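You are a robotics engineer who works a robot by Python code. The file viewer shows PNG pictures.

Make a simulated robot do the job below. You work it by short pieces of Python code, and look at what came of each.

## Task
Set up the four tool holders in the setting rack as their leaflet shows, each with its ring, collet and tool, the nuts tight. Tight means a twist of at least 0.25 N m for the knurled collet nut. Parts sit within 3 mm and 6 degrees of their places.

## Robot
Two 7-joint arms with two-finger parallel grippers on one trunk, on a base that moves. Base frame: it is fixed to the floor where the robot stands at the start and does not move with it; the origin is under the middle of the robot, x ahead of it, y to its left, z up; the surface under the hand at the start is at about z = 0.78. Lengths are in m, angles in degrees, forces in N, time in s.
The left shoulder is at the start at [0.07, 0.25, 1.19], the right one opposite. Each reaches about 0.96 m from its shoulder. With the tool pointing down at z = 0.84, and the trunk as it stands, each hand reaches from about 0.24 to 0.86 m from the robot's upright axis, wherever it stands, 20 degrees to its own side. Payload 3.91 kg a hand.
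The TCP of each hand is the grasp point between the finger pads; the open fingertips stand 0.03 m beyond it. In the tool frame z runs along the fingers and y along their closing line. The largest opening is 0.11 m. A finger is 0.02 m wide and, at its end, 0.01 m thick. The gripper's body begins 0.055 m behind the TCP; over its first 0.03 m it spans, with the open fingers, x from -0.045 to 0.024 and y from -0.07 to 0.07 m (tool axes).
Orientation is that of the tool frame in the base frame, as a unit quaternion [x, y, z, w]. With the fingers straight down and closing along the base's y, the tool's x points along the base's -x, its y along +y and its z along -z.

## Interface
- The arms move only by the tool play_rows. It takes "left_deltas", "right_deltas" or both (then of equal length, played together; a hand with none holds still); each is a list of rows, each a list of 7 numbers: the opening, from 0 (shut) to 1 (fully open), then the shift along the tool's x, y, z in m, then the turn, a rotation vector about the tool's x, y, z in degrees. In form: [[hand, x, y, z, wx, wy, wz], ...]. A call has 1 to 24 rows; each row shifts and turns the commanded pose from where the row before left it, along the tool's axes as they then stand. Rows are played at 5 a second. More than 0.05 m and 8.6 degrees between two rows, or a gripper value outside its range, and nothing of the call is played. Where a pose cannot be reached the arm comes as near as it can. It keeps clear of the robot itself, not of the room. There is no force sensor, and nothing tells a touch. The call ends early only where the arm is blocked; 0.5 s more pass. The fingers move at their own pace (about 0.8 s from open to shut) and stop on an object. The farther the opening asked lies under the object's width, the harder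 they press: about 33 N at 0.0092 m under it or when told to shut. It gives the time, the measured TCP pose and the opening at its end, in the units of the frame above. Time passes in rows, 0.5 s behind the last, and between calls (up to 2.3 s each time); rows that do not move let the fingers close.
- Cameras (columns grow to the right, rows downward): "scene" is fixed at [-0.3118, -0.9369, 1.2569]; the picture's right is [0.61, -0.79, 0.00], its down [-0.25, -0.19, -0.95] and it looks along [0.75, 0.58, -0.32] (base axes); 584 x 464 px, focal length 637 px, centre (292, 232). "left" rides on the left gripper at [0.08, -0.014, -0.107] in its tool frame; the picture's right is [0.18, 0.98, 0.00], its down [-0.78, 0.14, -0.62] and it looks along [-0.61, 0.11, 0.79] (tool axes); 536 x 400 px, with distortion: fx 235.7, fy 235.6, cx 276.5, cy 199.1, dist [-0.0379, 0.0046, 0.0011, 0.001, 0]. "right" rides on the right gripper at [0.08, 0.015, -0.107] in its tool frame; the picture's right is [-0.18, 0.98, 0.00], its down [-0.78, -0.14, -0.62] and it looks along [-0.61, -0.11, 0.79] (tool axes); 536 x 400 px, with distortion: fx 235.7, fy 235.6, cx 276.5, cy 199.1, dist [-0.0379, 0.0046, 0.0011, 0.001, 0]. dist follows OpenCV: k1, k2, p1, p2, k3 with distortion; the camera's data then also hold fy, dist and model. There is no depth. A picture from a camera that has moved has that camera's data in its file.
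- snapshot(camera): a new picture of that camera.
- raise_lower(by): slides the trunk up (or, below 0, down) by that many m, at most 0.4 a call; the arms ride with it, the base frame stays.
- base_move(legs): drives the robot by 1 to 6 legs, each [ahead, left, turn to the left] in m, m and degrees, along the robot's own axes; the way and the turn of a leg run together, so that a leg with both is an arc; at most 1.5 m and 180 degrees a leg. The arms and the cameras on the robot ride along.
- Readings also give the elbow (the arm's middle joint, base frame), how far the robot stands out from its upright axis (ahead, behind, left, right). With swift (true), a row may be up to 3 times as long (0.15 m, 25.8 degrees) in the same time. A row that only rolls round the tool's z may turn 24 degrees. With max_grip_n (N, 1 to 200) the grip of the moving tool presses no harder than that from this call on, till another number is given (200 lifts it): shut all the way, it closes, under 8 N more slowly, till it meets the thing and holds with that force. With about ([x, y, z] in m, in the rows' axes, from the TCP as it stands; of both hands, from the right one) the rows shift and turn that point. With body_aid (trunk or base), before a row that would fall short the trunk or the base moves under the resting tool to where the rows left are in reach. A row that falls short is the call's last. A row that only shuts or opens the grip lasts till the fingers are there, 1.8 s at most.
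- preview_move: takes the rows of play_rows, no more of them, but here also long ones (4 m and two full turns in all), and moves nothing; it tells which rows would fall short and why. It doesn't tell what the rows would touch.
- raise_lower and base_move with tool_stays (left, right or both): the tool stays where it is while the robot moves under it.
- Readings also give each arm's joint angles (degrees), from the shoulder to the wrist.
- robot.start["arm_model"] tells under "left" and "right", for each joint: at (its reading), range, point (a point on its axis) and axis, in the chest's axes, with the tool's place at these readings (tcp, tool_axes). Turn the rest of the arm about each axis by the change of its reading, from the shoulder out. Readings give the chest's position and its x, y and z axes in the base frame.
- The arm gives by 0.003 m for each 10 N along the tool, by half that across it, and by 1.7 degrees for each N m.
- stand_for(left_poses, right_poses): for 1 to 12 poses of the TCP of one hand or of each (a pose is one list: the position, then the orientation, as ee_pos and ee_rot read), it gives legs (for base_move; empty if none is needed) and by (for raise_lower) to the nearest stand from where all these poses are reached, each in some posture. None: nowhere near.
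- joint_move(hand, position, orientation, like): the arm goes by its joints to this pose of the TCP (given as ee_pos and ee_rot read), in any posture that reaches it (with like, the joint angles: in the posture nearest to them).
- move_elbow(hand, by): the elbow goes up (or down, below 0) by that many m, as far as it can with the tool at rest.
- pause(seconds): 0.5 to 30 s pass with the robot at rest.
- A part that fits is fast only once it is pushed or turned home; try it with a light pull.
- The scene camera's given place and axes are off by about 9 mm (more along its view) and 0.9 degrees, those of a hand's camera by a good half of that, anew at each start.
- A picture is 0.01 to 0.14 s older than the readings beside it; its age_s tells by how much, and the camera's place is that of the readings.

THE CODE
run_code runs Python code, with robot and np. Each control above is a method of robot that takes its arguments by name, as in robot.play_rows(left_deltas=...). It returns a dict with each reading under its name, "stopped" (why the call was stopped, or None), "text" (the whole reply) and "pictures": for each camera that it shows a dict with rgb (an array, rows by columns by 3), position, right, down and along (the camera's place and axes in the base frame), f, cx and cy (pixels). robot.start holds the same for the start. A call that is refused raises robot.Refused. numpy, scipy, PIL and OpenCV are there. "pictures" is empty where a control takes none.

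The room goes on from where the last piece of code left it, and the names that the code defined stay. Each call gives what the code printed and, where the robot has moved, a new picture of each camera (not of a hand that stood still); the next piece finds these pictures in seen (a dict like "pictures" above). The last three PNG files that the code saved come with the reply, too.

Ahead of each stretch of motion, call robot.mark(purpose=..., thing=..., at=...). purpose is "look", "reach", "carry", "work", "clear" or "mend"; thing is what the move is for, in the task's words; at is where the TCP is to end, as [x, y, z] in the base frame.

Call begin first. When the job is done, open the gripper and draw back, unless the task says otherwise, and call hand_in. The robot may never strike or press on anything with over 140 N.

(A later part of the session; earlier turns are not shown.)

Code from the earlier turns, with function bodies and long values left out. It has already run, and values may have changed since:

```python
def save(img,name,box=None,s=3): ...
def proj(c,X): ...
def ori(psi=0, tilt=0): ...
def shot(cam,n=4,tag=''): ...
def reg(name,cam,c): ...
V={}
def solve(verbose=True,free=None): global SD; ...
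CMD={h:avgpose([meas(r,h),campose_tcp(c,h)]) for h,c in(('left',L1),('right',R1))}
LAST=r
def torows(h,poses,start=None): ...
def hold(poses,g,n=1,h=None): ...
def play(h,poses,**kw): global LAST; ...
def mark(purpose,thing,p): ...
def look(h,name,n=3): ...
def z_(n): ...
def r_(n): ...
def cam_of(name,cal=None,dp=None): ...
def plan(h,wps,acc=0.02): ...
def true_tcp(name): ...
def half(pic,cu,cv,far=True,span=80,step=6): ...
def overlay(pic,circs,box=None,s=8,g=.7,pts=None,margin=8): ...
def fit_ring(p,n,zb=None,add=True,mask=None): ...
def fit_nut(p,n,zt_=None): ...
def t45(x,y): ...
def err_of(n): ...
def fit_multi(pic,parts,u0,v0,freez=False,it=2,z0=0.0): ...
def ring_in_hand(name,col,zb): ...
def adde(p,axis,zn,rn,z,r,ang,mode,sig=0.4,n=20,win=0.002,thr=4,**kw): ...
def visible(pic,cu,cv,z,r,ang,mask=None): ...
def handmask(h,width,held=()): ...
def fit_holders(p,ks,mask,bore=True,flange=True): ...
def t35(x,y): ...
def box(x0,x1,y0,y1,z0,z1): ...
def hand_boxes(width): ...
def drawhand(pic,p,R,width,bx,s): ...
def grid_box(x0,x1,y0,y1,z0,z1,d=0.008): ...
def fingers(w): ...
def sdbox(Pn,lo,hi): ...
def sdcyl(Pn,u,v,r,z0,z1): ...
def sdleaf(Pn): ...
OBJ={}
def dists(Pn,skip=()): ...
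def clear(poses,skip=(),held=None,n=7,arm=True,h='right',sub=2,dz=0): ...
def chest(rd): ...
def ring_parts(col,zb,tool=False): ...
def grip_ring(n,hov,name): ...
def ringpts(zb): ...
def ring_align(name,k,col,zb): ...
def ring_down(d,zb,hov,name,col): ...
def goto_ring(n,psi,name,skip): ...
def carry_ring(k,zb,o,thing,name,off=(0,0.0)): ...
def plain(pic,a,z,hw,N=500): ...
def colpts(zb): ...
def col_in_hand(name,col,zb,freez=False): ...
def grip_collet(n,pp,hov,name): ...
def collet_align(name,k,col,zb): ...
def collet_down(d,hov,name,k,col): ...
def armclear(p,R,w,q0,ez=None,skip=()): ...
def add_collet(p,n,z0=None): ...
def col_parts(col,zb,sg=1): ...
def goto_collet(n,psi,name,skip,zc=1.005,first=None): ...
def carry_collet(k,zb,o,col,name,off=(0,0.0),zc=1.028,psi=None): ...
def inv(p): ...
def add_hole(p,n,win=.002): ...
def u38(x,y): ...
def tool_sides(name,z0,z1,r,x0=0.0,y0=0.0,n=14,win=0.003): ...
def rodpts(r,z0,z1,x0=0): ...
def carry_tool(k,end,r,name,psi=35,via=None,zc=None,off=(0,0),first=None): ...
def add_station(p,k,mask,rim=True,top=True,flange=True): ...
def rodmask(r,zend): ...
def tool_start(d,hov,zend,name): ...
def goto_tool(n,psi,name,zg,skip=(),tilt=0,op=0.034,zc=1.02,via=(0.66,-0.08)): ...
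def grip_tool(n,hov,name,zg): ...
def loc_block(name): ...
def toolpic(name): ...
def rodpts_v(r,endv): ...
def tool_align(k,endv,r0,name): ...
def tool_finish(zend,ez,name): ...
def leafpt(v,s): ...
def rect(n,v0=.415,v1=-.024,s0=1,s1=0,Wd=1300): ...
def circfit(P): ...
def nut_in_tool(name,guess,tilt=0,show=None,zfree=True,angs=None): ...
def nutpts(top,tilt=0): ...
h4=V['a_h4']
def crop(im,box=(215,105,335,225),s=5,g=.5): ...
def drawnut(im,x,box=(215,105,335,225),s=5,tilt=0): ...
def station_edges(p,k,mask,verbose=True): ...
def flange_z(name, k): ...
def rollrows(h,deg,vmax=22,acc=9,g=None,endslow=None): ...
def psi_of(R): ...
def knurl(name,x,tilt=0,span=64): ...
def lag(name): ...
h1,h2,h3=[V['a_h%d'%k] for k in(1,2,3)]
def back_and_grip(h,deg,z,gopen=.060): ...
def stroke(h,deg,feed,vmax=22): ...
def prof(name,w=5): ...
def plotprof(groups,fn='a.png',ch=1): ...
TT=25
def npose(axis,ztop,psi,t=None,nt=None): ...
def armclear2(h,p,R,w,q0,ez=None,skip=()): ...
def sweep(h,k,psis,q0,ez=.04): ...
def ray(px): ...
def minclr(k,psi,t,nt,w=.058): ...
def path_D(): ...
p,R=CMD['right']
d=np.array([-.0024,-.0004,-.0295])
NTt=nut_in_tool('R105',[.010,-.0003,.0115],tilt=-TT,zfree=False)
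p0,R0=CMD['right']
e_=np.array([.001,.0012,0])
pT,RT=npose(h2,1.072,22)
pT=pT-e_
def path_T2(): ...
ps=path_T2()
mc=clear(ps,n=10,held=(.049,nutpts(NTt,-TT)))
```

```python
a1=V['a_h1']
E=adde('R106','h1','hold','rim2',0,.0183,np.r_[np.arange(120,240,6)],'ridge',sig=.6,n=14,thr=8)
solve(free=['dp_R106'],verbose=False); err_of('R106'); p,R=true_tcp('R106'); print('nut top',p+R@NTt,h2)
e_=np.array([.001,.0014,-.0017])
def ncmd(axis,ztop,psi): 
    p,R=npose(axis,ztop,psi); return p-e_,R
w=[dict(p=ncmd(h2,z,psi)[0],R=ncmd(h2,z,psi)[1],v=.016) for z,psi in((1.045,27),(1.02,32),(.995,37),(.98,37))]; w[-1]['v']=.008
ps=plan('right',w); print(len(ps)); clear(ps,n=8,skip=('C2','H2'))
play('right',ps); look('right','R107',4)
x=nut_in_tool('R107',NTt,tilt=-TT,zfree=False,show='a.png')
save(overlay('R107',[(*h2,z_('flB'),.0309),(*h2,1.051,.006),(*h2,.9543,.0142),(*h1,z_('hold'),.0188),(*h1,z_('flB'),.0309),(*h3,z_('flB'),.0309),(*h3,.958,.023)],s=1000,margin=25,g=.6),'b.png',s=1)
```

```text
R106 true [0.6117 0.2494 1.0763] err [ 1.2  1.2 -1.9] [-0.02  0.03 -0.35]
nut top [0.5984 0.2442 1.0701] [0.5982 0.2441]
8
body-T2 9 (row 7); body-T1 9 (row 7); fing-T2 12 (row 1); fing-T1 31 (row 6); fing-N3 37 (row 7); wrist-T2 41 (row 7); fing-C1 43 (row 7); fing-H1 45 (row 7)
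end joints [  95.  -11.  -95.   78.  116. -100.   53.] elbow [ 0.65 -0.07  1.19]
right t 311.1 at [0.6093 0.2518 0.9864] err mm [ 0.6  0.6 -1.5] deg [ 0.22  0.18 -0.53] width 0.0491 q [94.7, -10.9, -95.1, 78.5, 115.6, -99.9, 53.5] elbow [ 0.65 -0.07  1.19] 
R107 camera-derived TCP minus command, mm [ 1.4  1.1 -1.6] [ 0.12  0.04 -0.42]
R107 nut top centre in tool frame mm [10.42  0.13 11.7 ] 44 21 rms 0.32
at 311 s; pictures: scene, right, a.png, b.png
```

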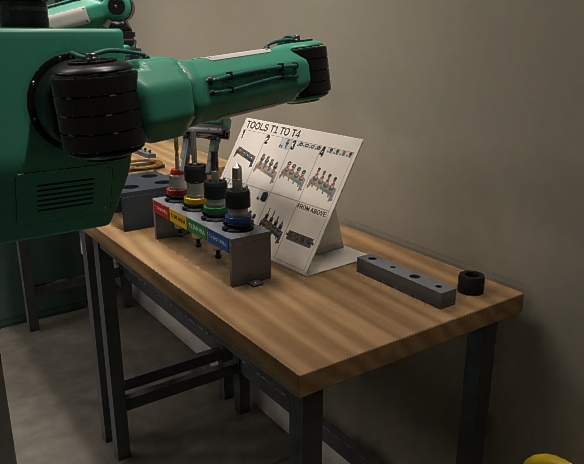

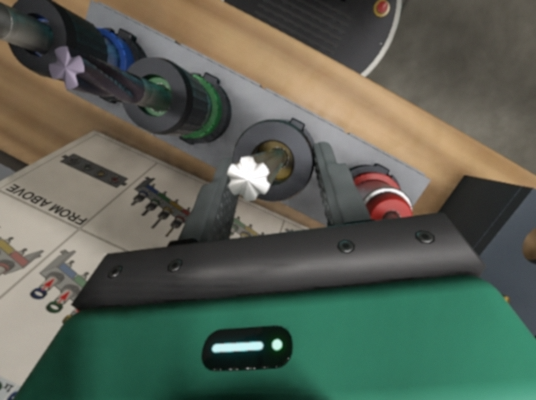

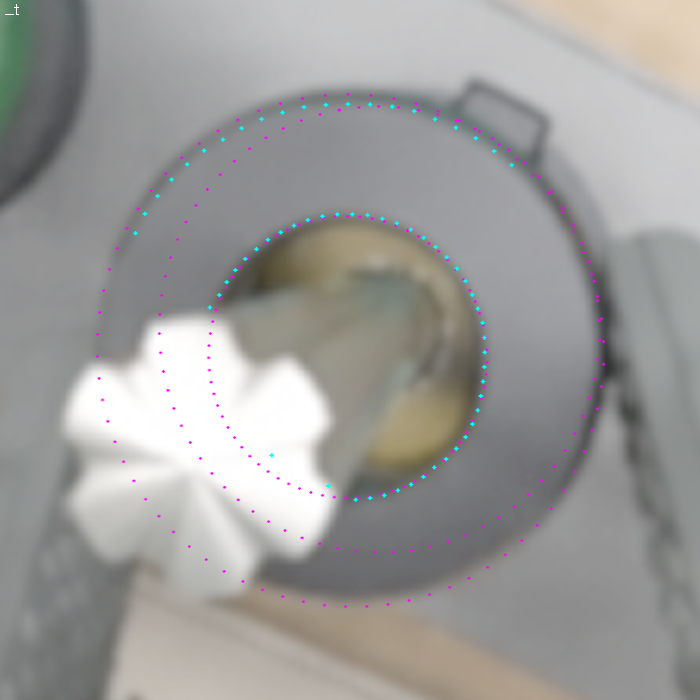

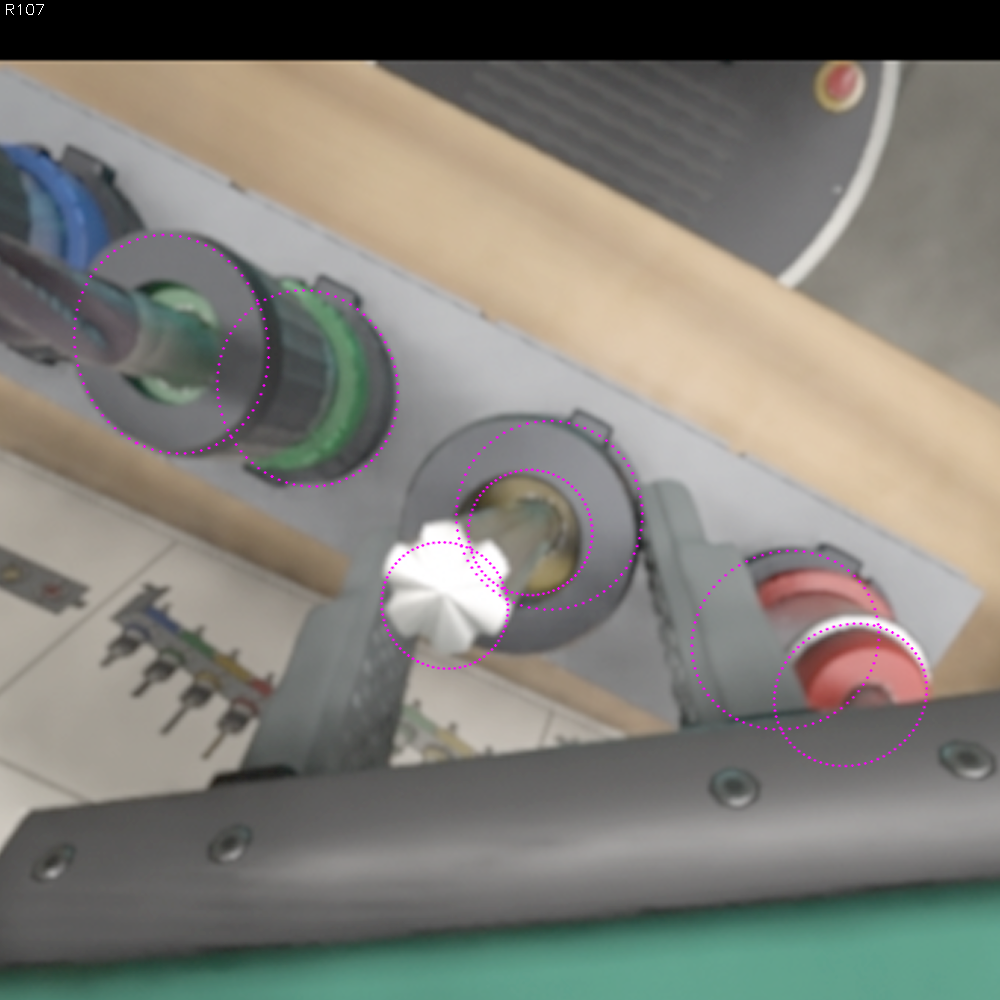

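```python
e_=np.array([.001,.001,-.0016])
p,R=ncmd(h2,.9607,37)
ps=plan('right',[dict(p=p,R=R,v=.005)])
play('right',ps); look('right','R108',4)
x=nut_in_tool('R108',NTt,tilt=-TT,zfree=False,show='a.png')
def nuttop(name,nt=None):
    p,R=true_tcp(name); t_=p+R@(NTt if nt is None else nt); print(name,'nut top',t_); return t_
nuttop('R108')
save(overlay('R108',[(*h2,1.051,.006),(*h2,.9543,.0142),(*h1,z_('hold'),.0188),(*h1,z_('flB'),.0309),(*h3,z_('flB'),.0309),(*h3,.958,.023)],s=1000,margin=25,g=.6),'b.png',s=1)
```

```text
right t 312.1 at [0.6084 0.2529 0.9722] err mm [-0.3  1.3  3.7] deg [-0.08  0.02 -0.45] width 0.0491 q [93.9, -11.2, -96.6, 78.0, 115.3, -98.9, 52.9] elbow [ 0.65 -0.07  1.18] 
R108 camera-derived TCP minus command, mm [1.2 0.5 3.4] [-0.13  0.36 -0.6 ]
R108 nut top centre in tool frame mm [10.7   0.42 11.83] 46 21 rms 0.37
R108 nut top [0.5976 0.2441 0.9659]
at 312 s; pictures: scene, right, a.png, b.png
```

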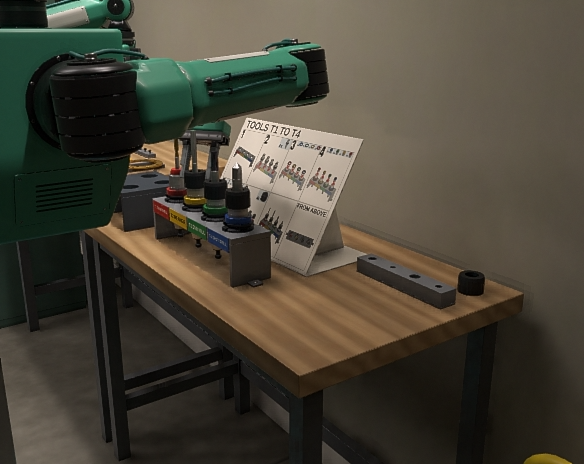

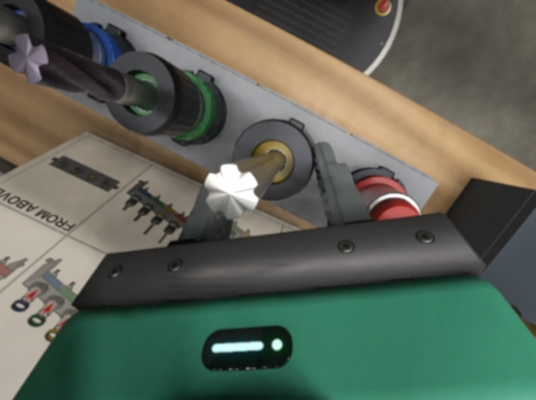

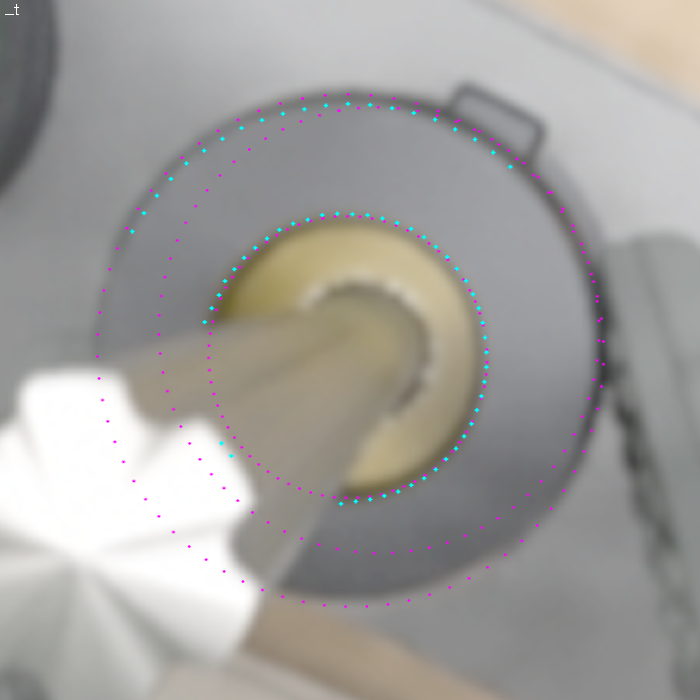

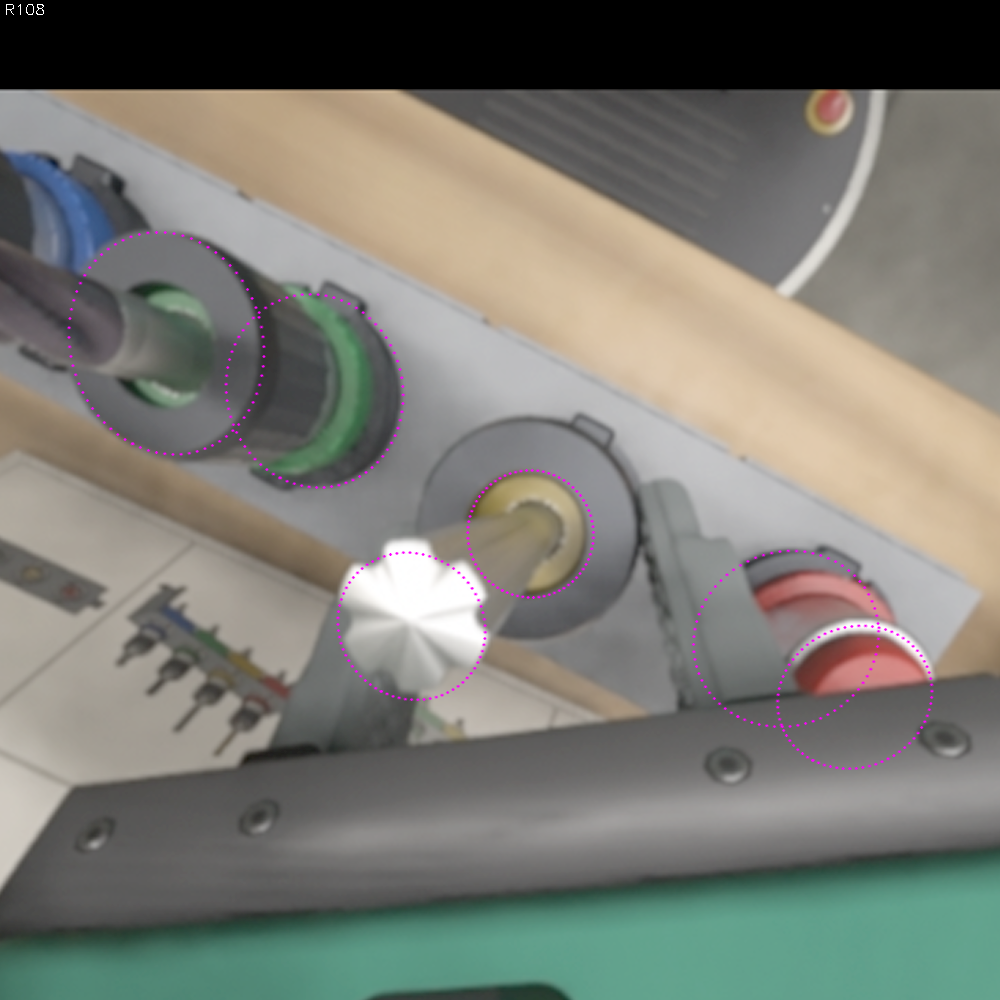

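```python
c=shot('scene',8); reg('S14','scene',c)
cs=cam_of('S14')
circ=[]
for hh,zt in((h2,.963),(h3,.958),(h4,.958)):
    circ+=[(*hh,zt,.023),(*hh,zt-.0323,.0248),(*hh,.905,.0264)]
q=proj(cs,[[*h3,.94]])[0]
save(np.hstack([overlay('S14',circ,box=(q[0],q[1],42),s=840,g=.6),overlay('S14',[],box=(q[0],q[1],42),s=840,g=.6)]),'a.png',s=1)
```

```text
at 312 s; pictures: a.png
```

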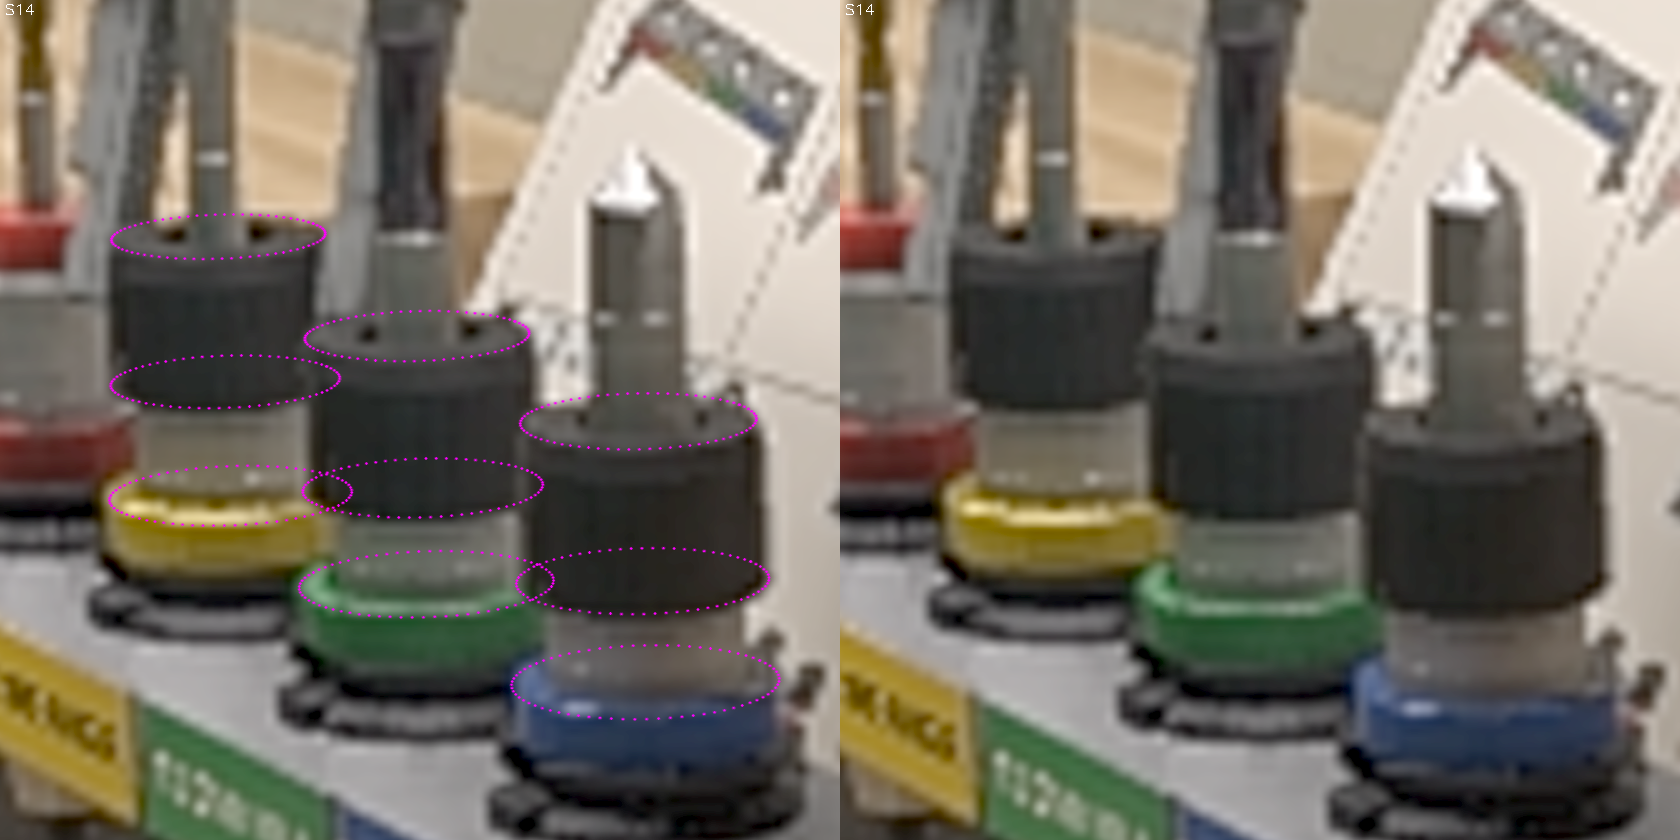

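```python
def steps(deg,vmax=8.45,a0=4.2,a1=3.0):
    N=2
    while True:
        i=np.arange(N); st=np.minimum(np.minimum(a0*(i+1),a1*(N-i-.45)),vmax)
        if st.sum()>=abs(deg): break
        N+=1
    return np.cumsum(st/st.sum())
def orbit(axis,psi0,psi1,z0,z1,g,**kw):
    return [(*ncmd(axis,z0+(z1-z0)*min(1,f*3),psi0+(psi1-psi0)*f),g/.11) for f in steps(psi1-psi0,**kw)]
ps=orbit(h2,37,-37,.9607,.9627,.039); print(len(ps)); clear(ps,n=6,skip=('C2','H2'))
mark('work','collet nut on T2',ncmd(h2,.958,0)[0])
play('right',ps); look('right','R109',3); lag('R109')
x=nut_in_tool('R109',NTt,tilt=-TT,zfree=False,show='a.png'); nuttop('R109',x)
```

```text
11
body-T3 5 (row 10); body-T2 9 (row 1); body-T1 11 (row 0); fing-T2 11 (row 10); fing-N3 22 (row 9); fing-T3 27 (row 10)
end joints [ 96.   5. -99.  96. 117. -67. 121.] elbow [ 0.65 -0.18  1.2 ]
right t 314.8 at [0.6085 0.2354 0.9713] err mm [-0.2  1.   0.8] deg [0.04 0.42 0.07] width 0.0495 q [96.4, 4.8, -99.0, 96.3, 117.3, -66.4, 121.5] elbow [ 0.66 -0.18  1.2 ] 
R109 camera-derived TCP minus command, mm [-0.1  0.4  0.7] [0.1  0.56 0.  ]
R109 lag about the vertical, deg [0.07 0.  ] -> N m 0.02
R109 nut top centre in tool frame mm [10.69  0.41 11.82] 44 20 rms 0.33
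R109 nut top [0.5969 0.2443 0.9651]
at 315 s; pictures: scene, right, a.png
```

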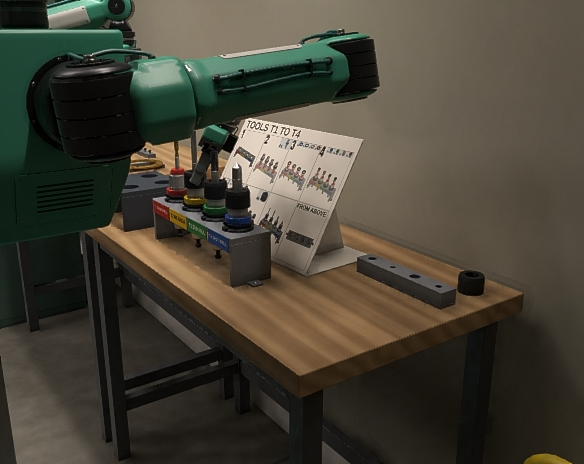

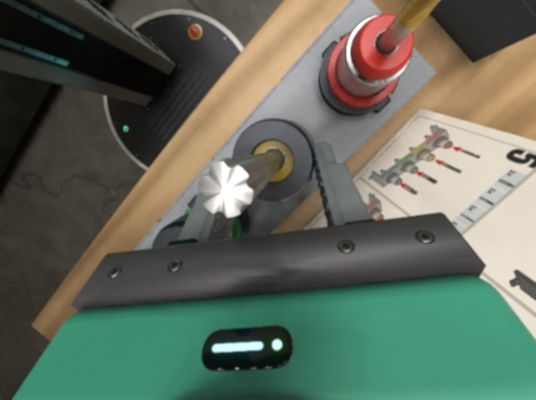

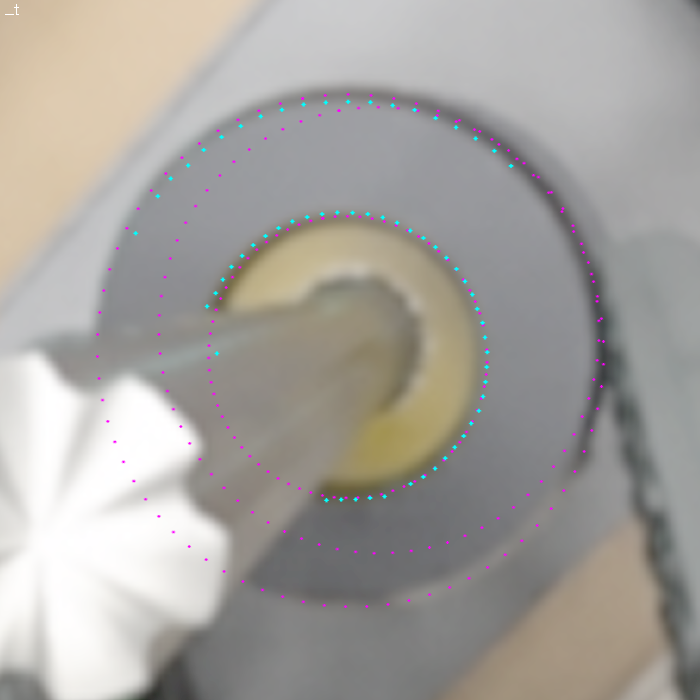

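```python
tot2=74; zf=.9648
ps=hold([],.059,1,'right')+orbit(h2,-37,38,.9627,zf,.059)
play('right',ps); look('right','R110',3)
x=nut_in_tool('R110',NTt,tilt=-TT,zfree=False,show='a.png'); nuttop('R110',x)
```

```text
right t 317.6 at [0.6117 0.2534 0.9696] err mm [ 3.2  1.6 -3. ] deg [-0.23  0.41 -0.15] width 0.0595 q [92.6, -11.3, -95.1, 77.9, 113.5, -100.7, 52.4] elbow [ 0.65 -0.07  1.18] 
R110 camera-derived TCP minus command, mm [ 2.7  0.8 -1.7] [-0.21  0.35 -0.1 ]
R110 nut top centre in tool frame mm [11.77  2.28 12.32] 46 21 rms 0.36
R110 nut top [0.5975 0.2451 0.9642]
at 318 s; pictures: scene, right, a.png
```

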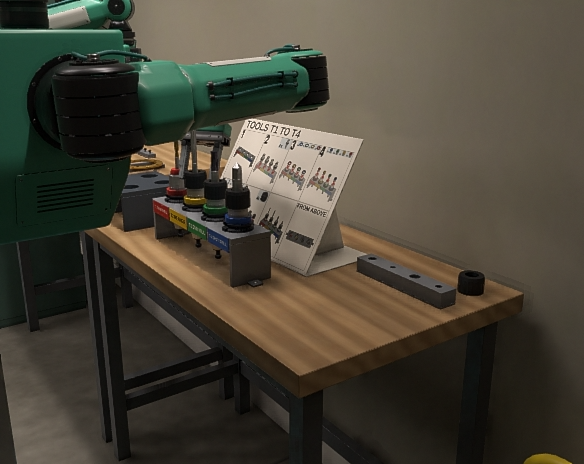

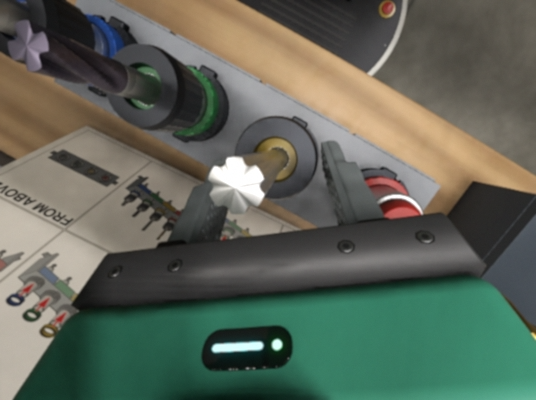

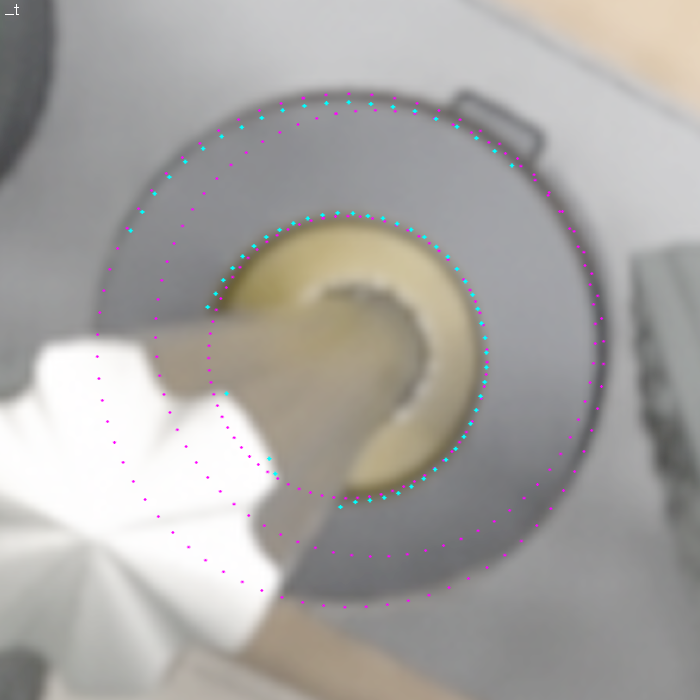

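```python
EF=np.array([.0006,.001,-.0016]); ER=np.array([.0027,.0008,-.002])
def orbit2(axis,psi0,psi1,z0,z1,e0,e1,g,**kw):
    out=[]
    for f in steps(psi1-psi0,**kw):
        k=min(1,f*3); p,R=npose(axis,z0+(z1-z0)*k,psi0+(psi1-psi0)*f); out.append((p-(e0+(e1-e0)*k),R,g/.11))
    return out
def zfree(tot): return .9652-.0015*tot/360
def fwd(axis,tot,a,b): return orbit2(axis,a,b,zfree(tot),zfree(tot+a-b)-.001,ER,EF,.039)
def cycle(axis,tot,a,b):
    ps=hold([],.060,1,'right')+orbit2(axis,b,a,zfree(tot)-.001,zfree(tot),EF,ER,.060)
    ps=hold(ps,.039,1)+fwd(axis,tot,a,b); return ps
p_,R_=npose(h2,zfree(tot2),38)
play('right',[(p_-ER,R_,.039/.11)]*1+[(p_-ER,R_,.039/.11)]+fwd(h2,tot2,38,-36)); tot2+=74
look('right','R111',2); lag('R111'); x=nut_in_tool('R111',NTt,tilt=-TT,zfree=False); nuttop('R111',x)
for i in range(2):
    ps=cycle(h2,tot2,38,-36); play('right',ps); tot2+=74
    n='R%d'%(112+i); look('right',n,2); lag(n); x=nut_in_tool(n,NTt,tilt=-TT,zfree=False,show='a.png'); nuttop(n,x)
print(len(ps),tot2)
def scene_nut(name,hh,zt):
    c=shot('scene',8); reg(name,'scene',c); cs=cam_of(name); q=proj(cs,[[*hh,.935]])[0]
    return overlay(name,[(*hh,zt-.0323,.0248)],box=(q[0],q[1],26),s=520,g=.6)
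q=proj(cs,[[*h2,.935]])[0]
save(np.hstack([overlay('S14',[(*h2,.963-.0323,.0248)],box=(q[0],q[1],26),s=520,g=.6),scene_nut('S15',h2,.963)]),'b.png',s=1)
```

```text
right t 320.4 at [0.6084 0.2354 0.9709] err mm [-0.8  0.8 -0.5] deg [-0.14  0.15 -0.36] width 0.0488 q [96.4, 4.7, -99.0, 96.1, 117.0, -66.9, 121.0] elbow [ 0.66 -0.18  1.2 ] 
R111 camera-derived TCP minus command, mm [ 0.7 -0.1 -1.6] [-0.11  0.19 -0.16]
R111 lag about the vertical, deg [-0.36 -0.16] -> N m -0.15
R111 nut top centre in tool frame mm [10.89  0.33 11.92] 45 19 rms 0.36
R111 nut top [0.5973 0.244  0.9641]
right t 326.3 at [0.6094 0.2362 0.9696] err mm [ 0.3  1.6 -1.5] deg [ 0.17  0.21 -0.09] width 0.0491 q [96.1, 4.8, -98.9, 96.3, 116.8, -66.7, 120.8] elbow [ 0.66 -0.18  1.2 ] 
R112 camera-derived TCP minus command, mm [-0.8  0.1 -1.1] [ 0.15  0.22 -0.14]
R112 lag about the vertical, deg [-0.09 -0.14] -> N m -0.07
R112 nut top centre in tool frame mm [10.44  0.39 11.7 ] 44 21 rms 0.34
R112 nut top [0.5975 0.2443 0.9637]
right t 332.3 at [0.6092 0.2365 0.9701] err mm [ 0.   1.8 -0.7] deg [ 0.15  0.22 -0.19] width 0.0488 q [95.8, 4.9, -98.3, 96.3, 116.5, -67.1, 121.2] elbow [ 0.66 -0.18  1.2 ] 
R113 camera-derived TCP minus command, mm [-1.4  0.5 -1.4] [ 0.28  0.32 -0.34]
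R113 lag about the vertical, deg [-0.19 -0.34] -> N m -0.16
R113 nut top centre in tool frame mm [10.27  0.36 11.63] 46 19 rms 0.34
R113 nut top [0.5972 0.2445 0.9636]
24 296
at 332 s; pictures: scene, right, a.png, b.png
```

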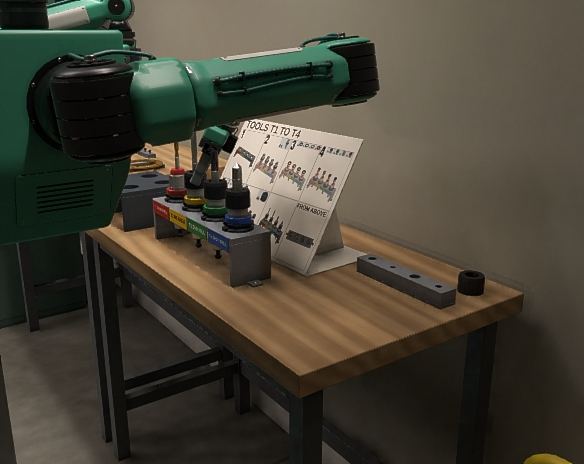

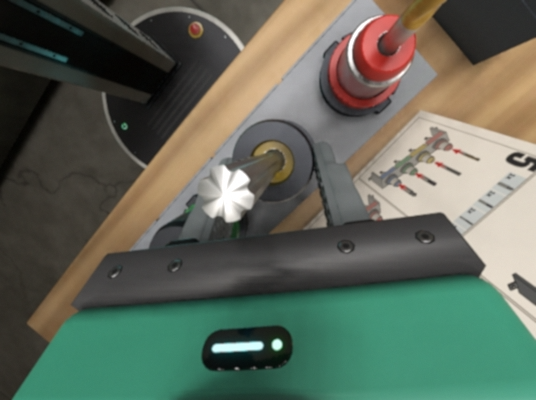

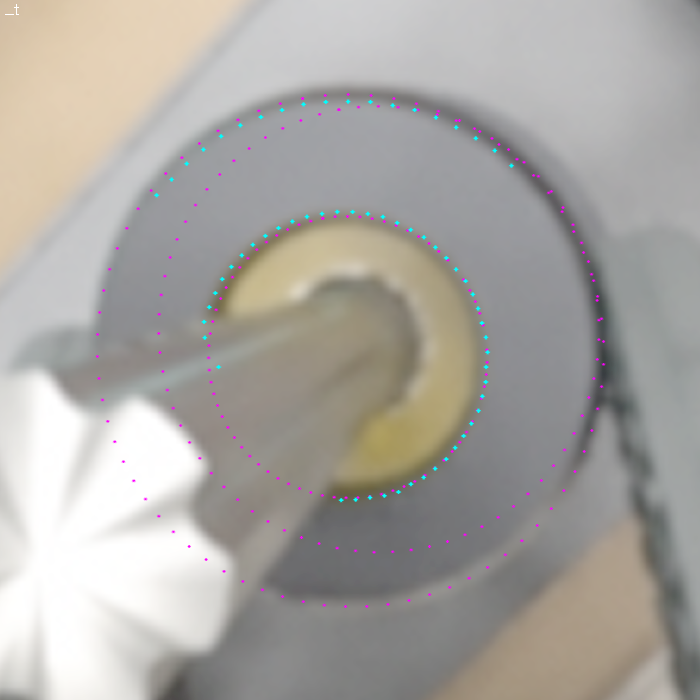

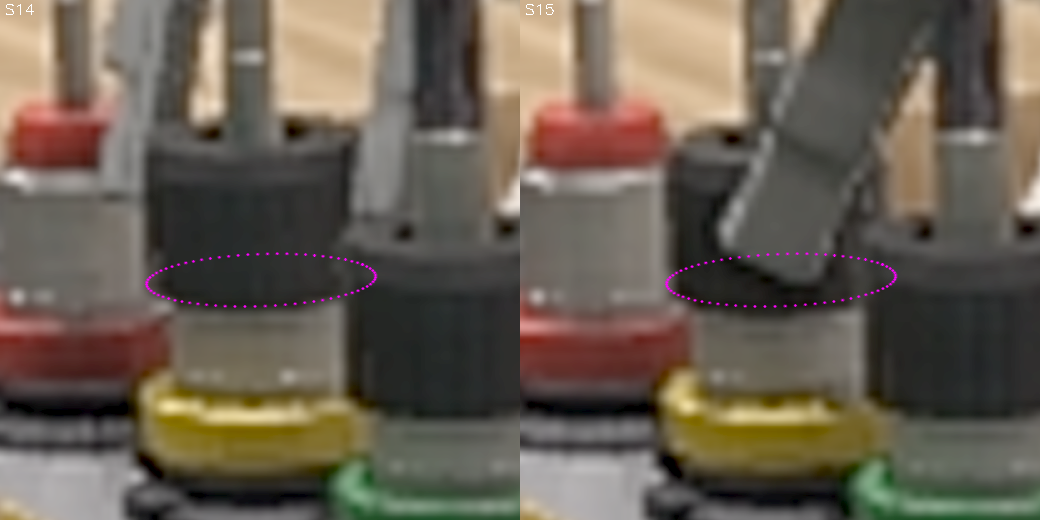

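```python
nR=114
def cycles(axis,tot,k,a,b):
    global nR
    for i in range(k):
        play('right',cycle(axis,tot,a,b)); tot+=a-b
        n='R%d'%nR; nR+=1; look('right',n,2); l=lag(n); x=nut_in_tool(n,NTt,tilt=-TT,zfree=False); nuttop(n,x); print('total',tot)
        if l>.45 or abs(x[0]-NTt[0])>.002: print('check'); break
    return tot
tot2=cycles(h2,tot2,6,38,-36)
save(np.hstack([overlay('S15',[(*h2,.963-.0323,.0248)],box=(q[0],q[1],26),s=520,g=.6),scene_nut('S16',h2,.963)]),'b.png',s=1)
```

```text
right t 338.2 at [0.6111 0.235  0.968 ] err mm [ 1.9  0.4 -2.5] deg [ 0.15  0.22 -0.19] width 0.0484 q [95.2, 5.0, -98.4, 96.2, 116.0, -67.1, 120.9] elbow [ 0.66 -0.18  1.2 ] 
R114 camera-derived TCP minus command, mm [ 0.1 -0.3 -1.8] [ 0.19  0.23 -0.14]
R114 lag about the vertical, deg [-0.19 -0.14] -> N m -0.1
R114 nut top centre in tool frame mm [11.88  0.51 12.38] 47 19 rms 0.36
R114 nut top [0.5975 0.2445 0.9622]
total 370
right t 344.1 at [0.6106 0.2351 0.9681] err mm [ 1.5  0.5 -2. ] deg [ 0.26  0.2  -0.22] width 0.0499 q [95.2, 5.0, -98.2, 96.2, 115.9, -67.2, 121.1] elbow [ 0.66 -0.18  1.19] 
R115 camera-derived TCP minus command, mm [ 0.3 -0.6 -2.7] [ 0.18  0.2  -0.21]
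R115 lag about the vertical, deg [-0.22 -0.21] -> N m -0.13
R115 nut top centre in tool frame mm [10.82  0.41 11.88] 44 18 rms 0.39
R115 nut top [0.5983 0.2437 0.9617]
total 444
right t 350.2 at [0.6087 0.2361 0.9665] err mm [-0.5  1.5 -3.3] deg [ 0.15  0.22 -0.19] width 0.0481 q [95.8, 5.0, -98.6, 96.4, 116.4, -66.8, 121.0] elbow [ 0.66 -0.18  1.19] 
R116 camera-derived TCP minus command, mm [-0.3  1.2 -2.8] [ 0.27  0.11 -0.21]
R116 lag about the vertical, deg [-0.19 -0.21] -> N m -0.12
R116 nut top centre in tool frame mm [10.35  0.42 11.66] 44 19 rms 0.37
R116 nut top [0.5974 0.2448 0.9606]
total 518
right t 356.1 at [0.6083 0.2364 0.966 ] err mm [-0.8  1.8 -3.5] deg [ 0.08  0.34 -0.06] width 0.0495 q [95.3, 4.9, -98.2, 96.1, 116.1, -67.3, 120.9] elbow [ 0.66 -0.18  1.19] 
R117 camera-derived TCP minus command, mm [-0.6  1.5 -2.9] [0.18 0.24 0.01]
R117 lag about the vertical, deg [-0.06  0.01] -> N m -0.02
R117 nut top centre in tool frame mm [ 9.99  0.43 11.5 ] 44 20 rms 0.45
R117 nut top [0.5974 0.2448 0.9602]
total 592
right t 361.9 at [0.6098 0.235  0.9646] err mm [ 0.7  0.4 -4.6] deg [0.08 0.2  0.08] width 0.0481 q [94.9, 4.9, -98.5, 96.0, 115.7, -67.2, 120.7] elbow [ 0.66 -0.18  1.19] 
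R118 camera-derived TCP minus command, mm [-0.9  0.2 -1.7] [ 0.23  0.28 -0.03]
R118 lag about the vertical, deg [ 0.08 -0.03] -> N m 0.01
R118 nut top centre in tool frame mm [10.56  0.38 11.76] 43 19 rms 0.39
R118 nut top [0.5975 0.2438 0.9599]
total 666
right t 367.8 at [0.6105 0.2358 0.9647] err mm [ 1.4  1.2 -4.2] deg [0.08 0.2  0.08] width 0.0496 q [95.4, 4.9, -98.7, 96.2, 116.2, -66.8, 120.6] elbow [ 0.66 -0.18  1.19] 
R119 camera-derived TCP minus command, mm [-0.4 -0.6 -4. ] [0.18 0.26 0.09]
R119 lag about the vertical, deg [0.08 0.09] -> N m 0.05
R119 nut top centre in tool frame mm [10.27  0.4  11.63] 43 21 rms 0.38
R119 nut top [0.5983 0.2436 0.9587]
total 740
at 368 s; pictures: scene, right, b.png
```

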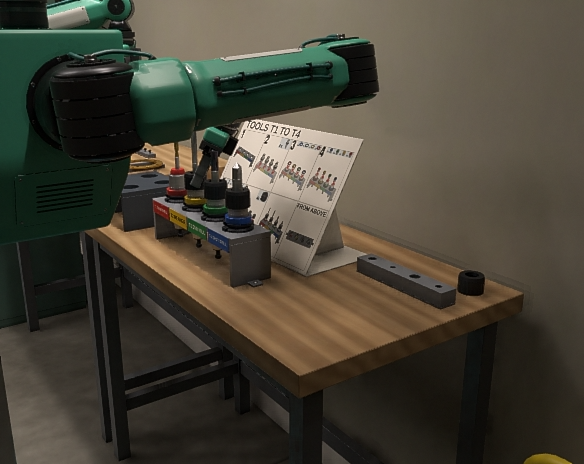

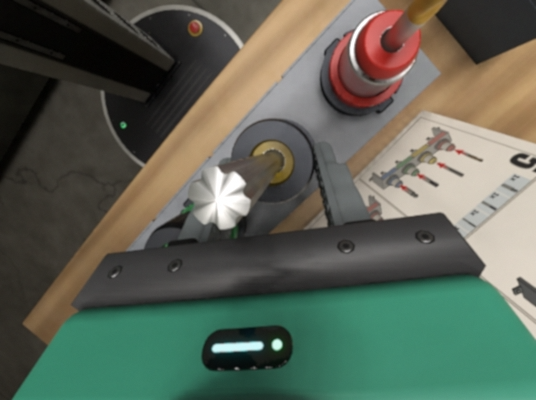

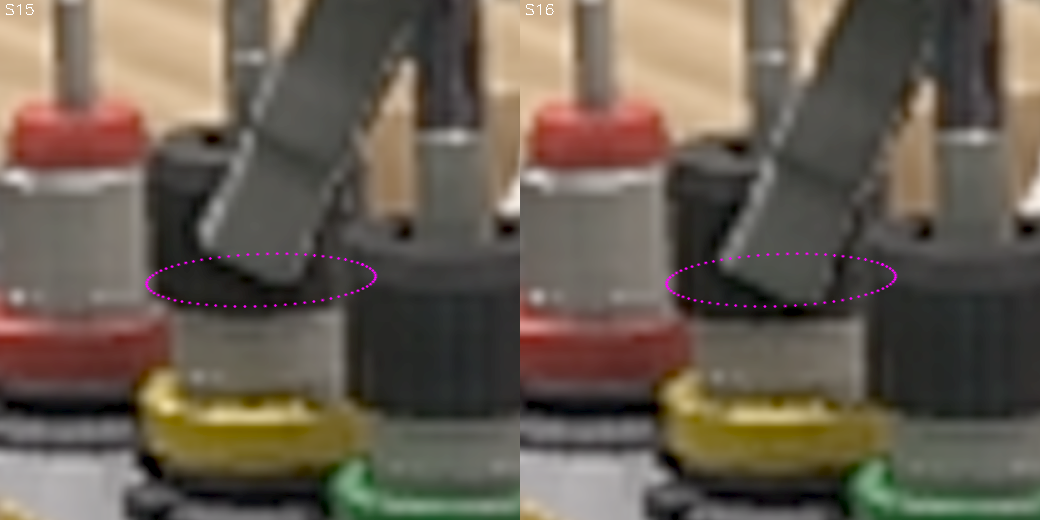

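```python
def zfree(tot): return .9665-.0015*tot/360
tot2=cycles(h2,tot2,5,38,-36)
save(np.hstack([overlay('S16',[(*h2,.958-.0323,.0248)],box=(q[0],q[1],26),s=520,g=.6),scene_nut('S17',h2,.958)]),'b.png',s=1)
```

```text
right t 373.6 at [0.6093 0.2356 0.9663] err mm [ 0.2  1.  -3.6] deg [0.22 0.32 0.02] width 0.048 q [94.6, 5.0, -97.7, 96.0, 115.5, -67.8, 121.0] elbow [ 0.66 -0.18  1.19] 
R120 camera-derived TCP minus command, mm [-0.2 -0.3 -3.5] [0.24 0.37 0.09]
R120 lag about the vertical, deg [0.02 0.09] -> N m 0.03
R120 nut top centre in tool frame mm [10.45  0.42 11.71] 45 20 rms 0.43
R120 nut top [0.5977 0.2438 0.9603]
total 814
right t 379.6 at [0.6095 0.2343 0.9652] err mm [ 0.4 -0.3 -4.4] deg [ 0.13  0.25 -0.34] width 0.0496 q [94.4, 5.0, -98.0, 96.2, 115.1, -67.5, 121.3] elbow [ 0.66 -0.18  1.19] 
R121 camera-derived TCP minus command, mm [ 0.  -1.1 -4.4] [ 0.13  0.28 -0.22]
R121 lag about the vertical, deg [-0.34 -0.22] -> N m -0.17
R121 nut top centre in tool frame mm [10.48  0.39 11.72] 45 21 rms 0.39
R121 nut top [0.5979 0.2428 0.9591]
total 888
right t 385.5 at [0.6104 0.2349 0.9652] err mm [ 1.2  0.2 -4.1] deg [0.13 0.31 0.19] width 0.0479 q [94.4, 5.0, -97.7, 95.9, 115.2, -68.1, 120.9] elbow [ 0.66 -0.18  1.18] 
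R122 camera-derived TCP minus command, mm [-0.6 -0.6 -4.8] [0.16 0.24 0.24]
R122 lag about the vertical, deg [0.19 0.24] -> N m 0.13
R122 nut top centre in tool frame mm [11.15  0.43 12.03] 42 20 rms 0.42
R122 nut top [0.5974 0.2437 0.9587]
total 962
right t 391.4 at [0.6089 0.2356 0.9637] err mm [-0.2  0.9 -5.3] deg [ 0.06  0.21 -0.02] width 0.0493 q [94.5, 4.8, -98.0, 96.0, 115.3, -67.7, 121.0] elbow [ 0.66 -0.18  1.19] 
R123 camera-derived TCP minus command, mm [-0.6  0.4 -4.4] [0.13 0.27 0.01]
R123 lag about the vertical, deg [-0.02  0.01] -> N m -0.0
R123 nut top centre in tool frame mm [10.12  0.48 11.55] 44 18 rms 0.43
R123 nut top [0.5976 0.2439 0.958 ]
total 1036
right t 397.4 at [0.6099 0.2338 0.9638] err mm [ 0.8 -0.9 -4.9] deg [-0.02 -0.06  0.38] width 0.0483 q [94.1, 4.9, -97.9, 96.0, 114.7, -67.9, 120.8] elbow [ 0.66 -0.18  1.19] 
R124 camera-derived TCP minus command, mm [ 0.9 -0.5 -5.2] [-0.04 -0.01  0.35]
R124 lag about the vertical, deg [0.38 0.35] -> N m 0.21
R124 nut top centre in tool frame mm [11.44  0.41 12.17] 45 21 rms 0.48
R124 nut top [0.5976 0.2433 0.9574]
total 1110
at 397 s; pictures: scene, b.png
```

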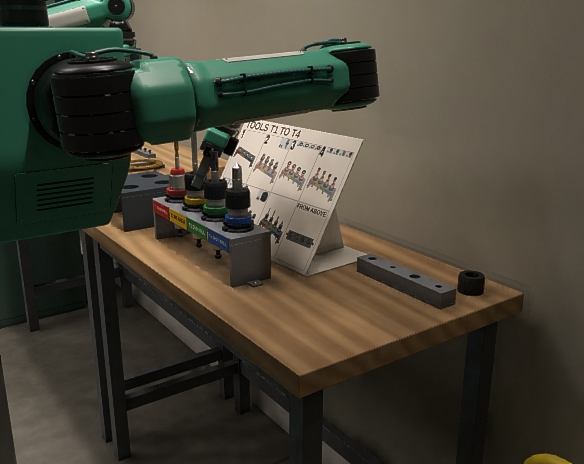

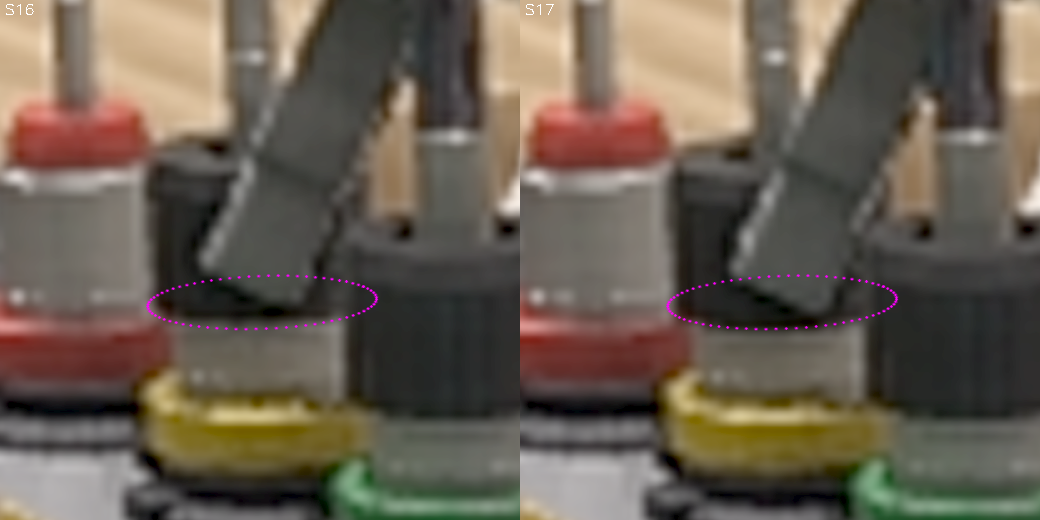

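```python
def zfree(tot): return .9675-.0015*tot/360
ps=hold([],.060,1,'right')+orbit2(h2,-36,38,.9665-.0015*1110/360-.001,zfree(tot2),EF,ER,.060); ps=hold(ps,.039,1)
play('right',ps); look('right','R125',2); lag('R125'); nut_in_tool('R125',NTt,tilt=-TT,zfree=False)
play('right',orbit2(h2,38,-8,zfree(tot2),zfree(tot2)-.001,ER,EF,0.0,vmax=6.5)); tot2+=46
look('right','R126',3); lag('R126'); x=nut_in_tool('R126',NTt,tilt=-TT,zfree=False,show='a.png'); nuttop('R126',x)
```

```text
right t 400.9 at [0.6086 0.2536 0.9642] err mm [ 1.8  1.6 -6.9] deg [-0.38  0.17 -0.22] width 0.0494 q [91.7, -11.2, -94.7, 78.2, 112.4, -100.9, 52.9] elbow [ 0.65 -0.07  1.17] 
R125 camera-derived TCP minus command, mm [ 4.8 -0.5 -5.5] [-0.29  0.09 -0.29]
R125 lag about the vertical, deg [-0.22 -0.29] -> N m -0.15
R125 nut top centre in tool frame mm [10.48  0.47 11.72] 44 21 rms 0.4
right t 403.0 at [0.6138 0.2419 0.9645] err mm [ 2.   0.9 -5.2] deg [0.1  0.29 1.17] width 0.0481 q [92.2, -1.3, -95.8, 86.4, 117.9, -82.7, 91.7] elbow [ 0.66 -0.14  1.17] 
R126 camera-derived TCP minus command, mm [ 1.9 -0.7 -5.6] [0.   0.42 1.12]
R126 lag about the vertical, deg [1.17 1.12] -> N m 0.67
R126 nut top centre in tool frame mm [12.09  0.27 12.47] 44 18 rms 0.39
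R126 nut top [0.5976 0.2433 0.9582]
at 403 s; pictures: scene, right, a.png
```

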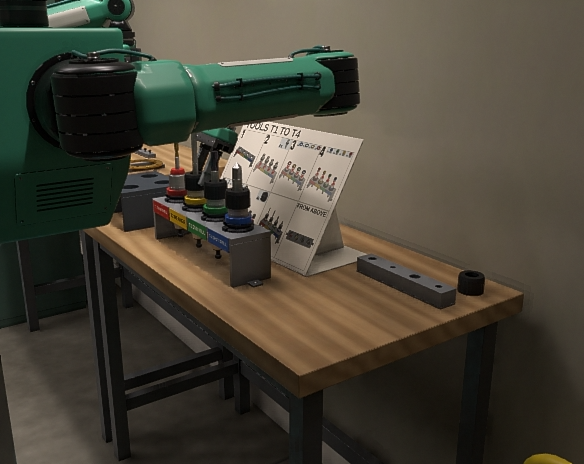

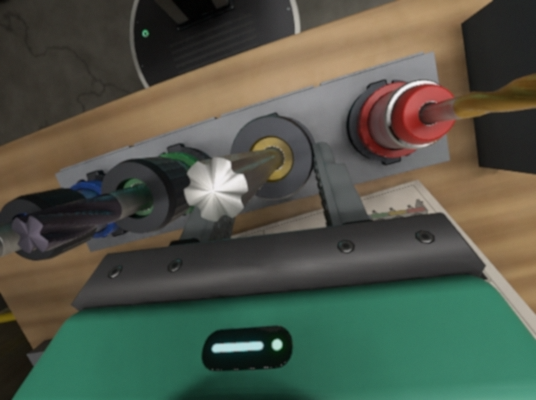

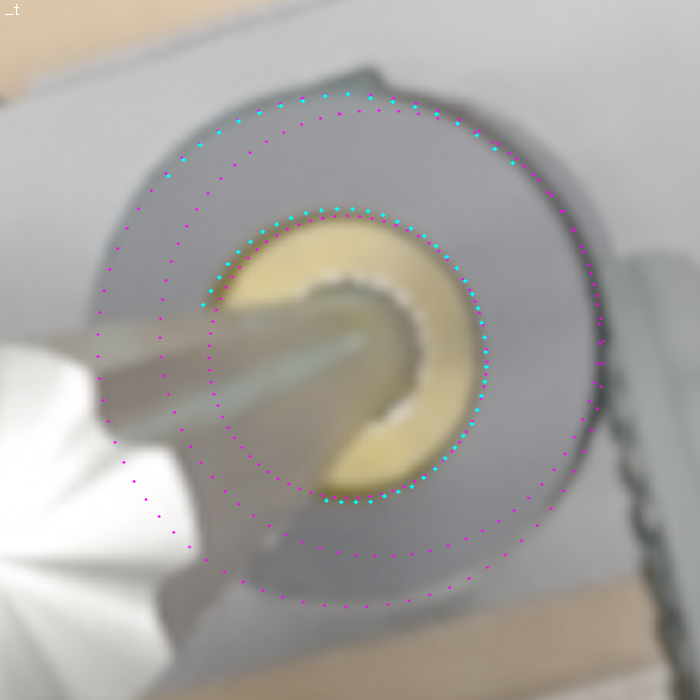

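```python
play('right',orbit2(h2,-8,-17,zfree(tot2-46)-.001,zfree(tot2-46)-.001,EF,EF,0.0,vmax=4)); tot2+=9
look('right','R127',3); lag('R127'); x=nut_in_tool('R127',NTt,tilt=-TT,zfree=False); nuttop('R127',x)
OBJ['N2']=(*h2,.025,.923,.958); print(LAST['text'])
```

```text
right t 403.9 at [0.6139 0.2396 0.9637] err mm [ 2.7  0.7 -6. ] deg [-0.12  0.3   1.37] width 0.0482 q [92.3, 0.8, -95.9, 89.2, 117.3, -78.7, 100.4] elbow [ 0.66 -0.15  1.18] 
R127 camera-derived TCP minus command, mm [ 1.3 -0.8 -4.8] [-0.1   0.36  1.23]
R127 lag about the vertical, deg [1.37 1.23] -> N m 0.77
R127 nut top centre in tool frame mm [12.37  0.24 12.6 ] 45 17 rms 0.44
R127 nut top [0.5974 0.2435 0.9582]
time: 403.9
left_ee_pos: [0.7273, 0.376, 1.1208]
left_ee_rot: [0.443, 0.896, -0.001, -0.003]
left_gripper_width: 0.0642
left_joint angles: [23.5, 97.1, -3.2, 118.2, 105.8, -104.9, -6.7]
left_elbow: [0.4637, 0.6184, 1.2125]
right_ee_pos: [0.6577, 0.0419, 0.9637]
right_ee_rot: [0.28, 0.935, 0.061, -0.21]
right_gripper_width: 0.0482
right_joint angles: [92.3, 0.8, -95.9, 89.2, 117.3, -78.7, 100.4]
right_elbow: [0.5851, -0.3425, 1.176]
right joints allow a turn about the tool's z of: [100.0, -280.0]
trunk travel left (down, up): [-0.594, 0.346]
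robot x, y, heading: [0.204, 0.0148, -17.3]
stands out: [0.561, 0.29, 0.725, 0.309]
chest position: [0.2075, 0.0214, 1.1597]
chest axes: [[0.9543, -0.2988, -0.0029], [0.2988, 0.9543, -0.0021], [0.0034, 0.0012, 1.0]]
at 404 s; pictures: scene, right
```

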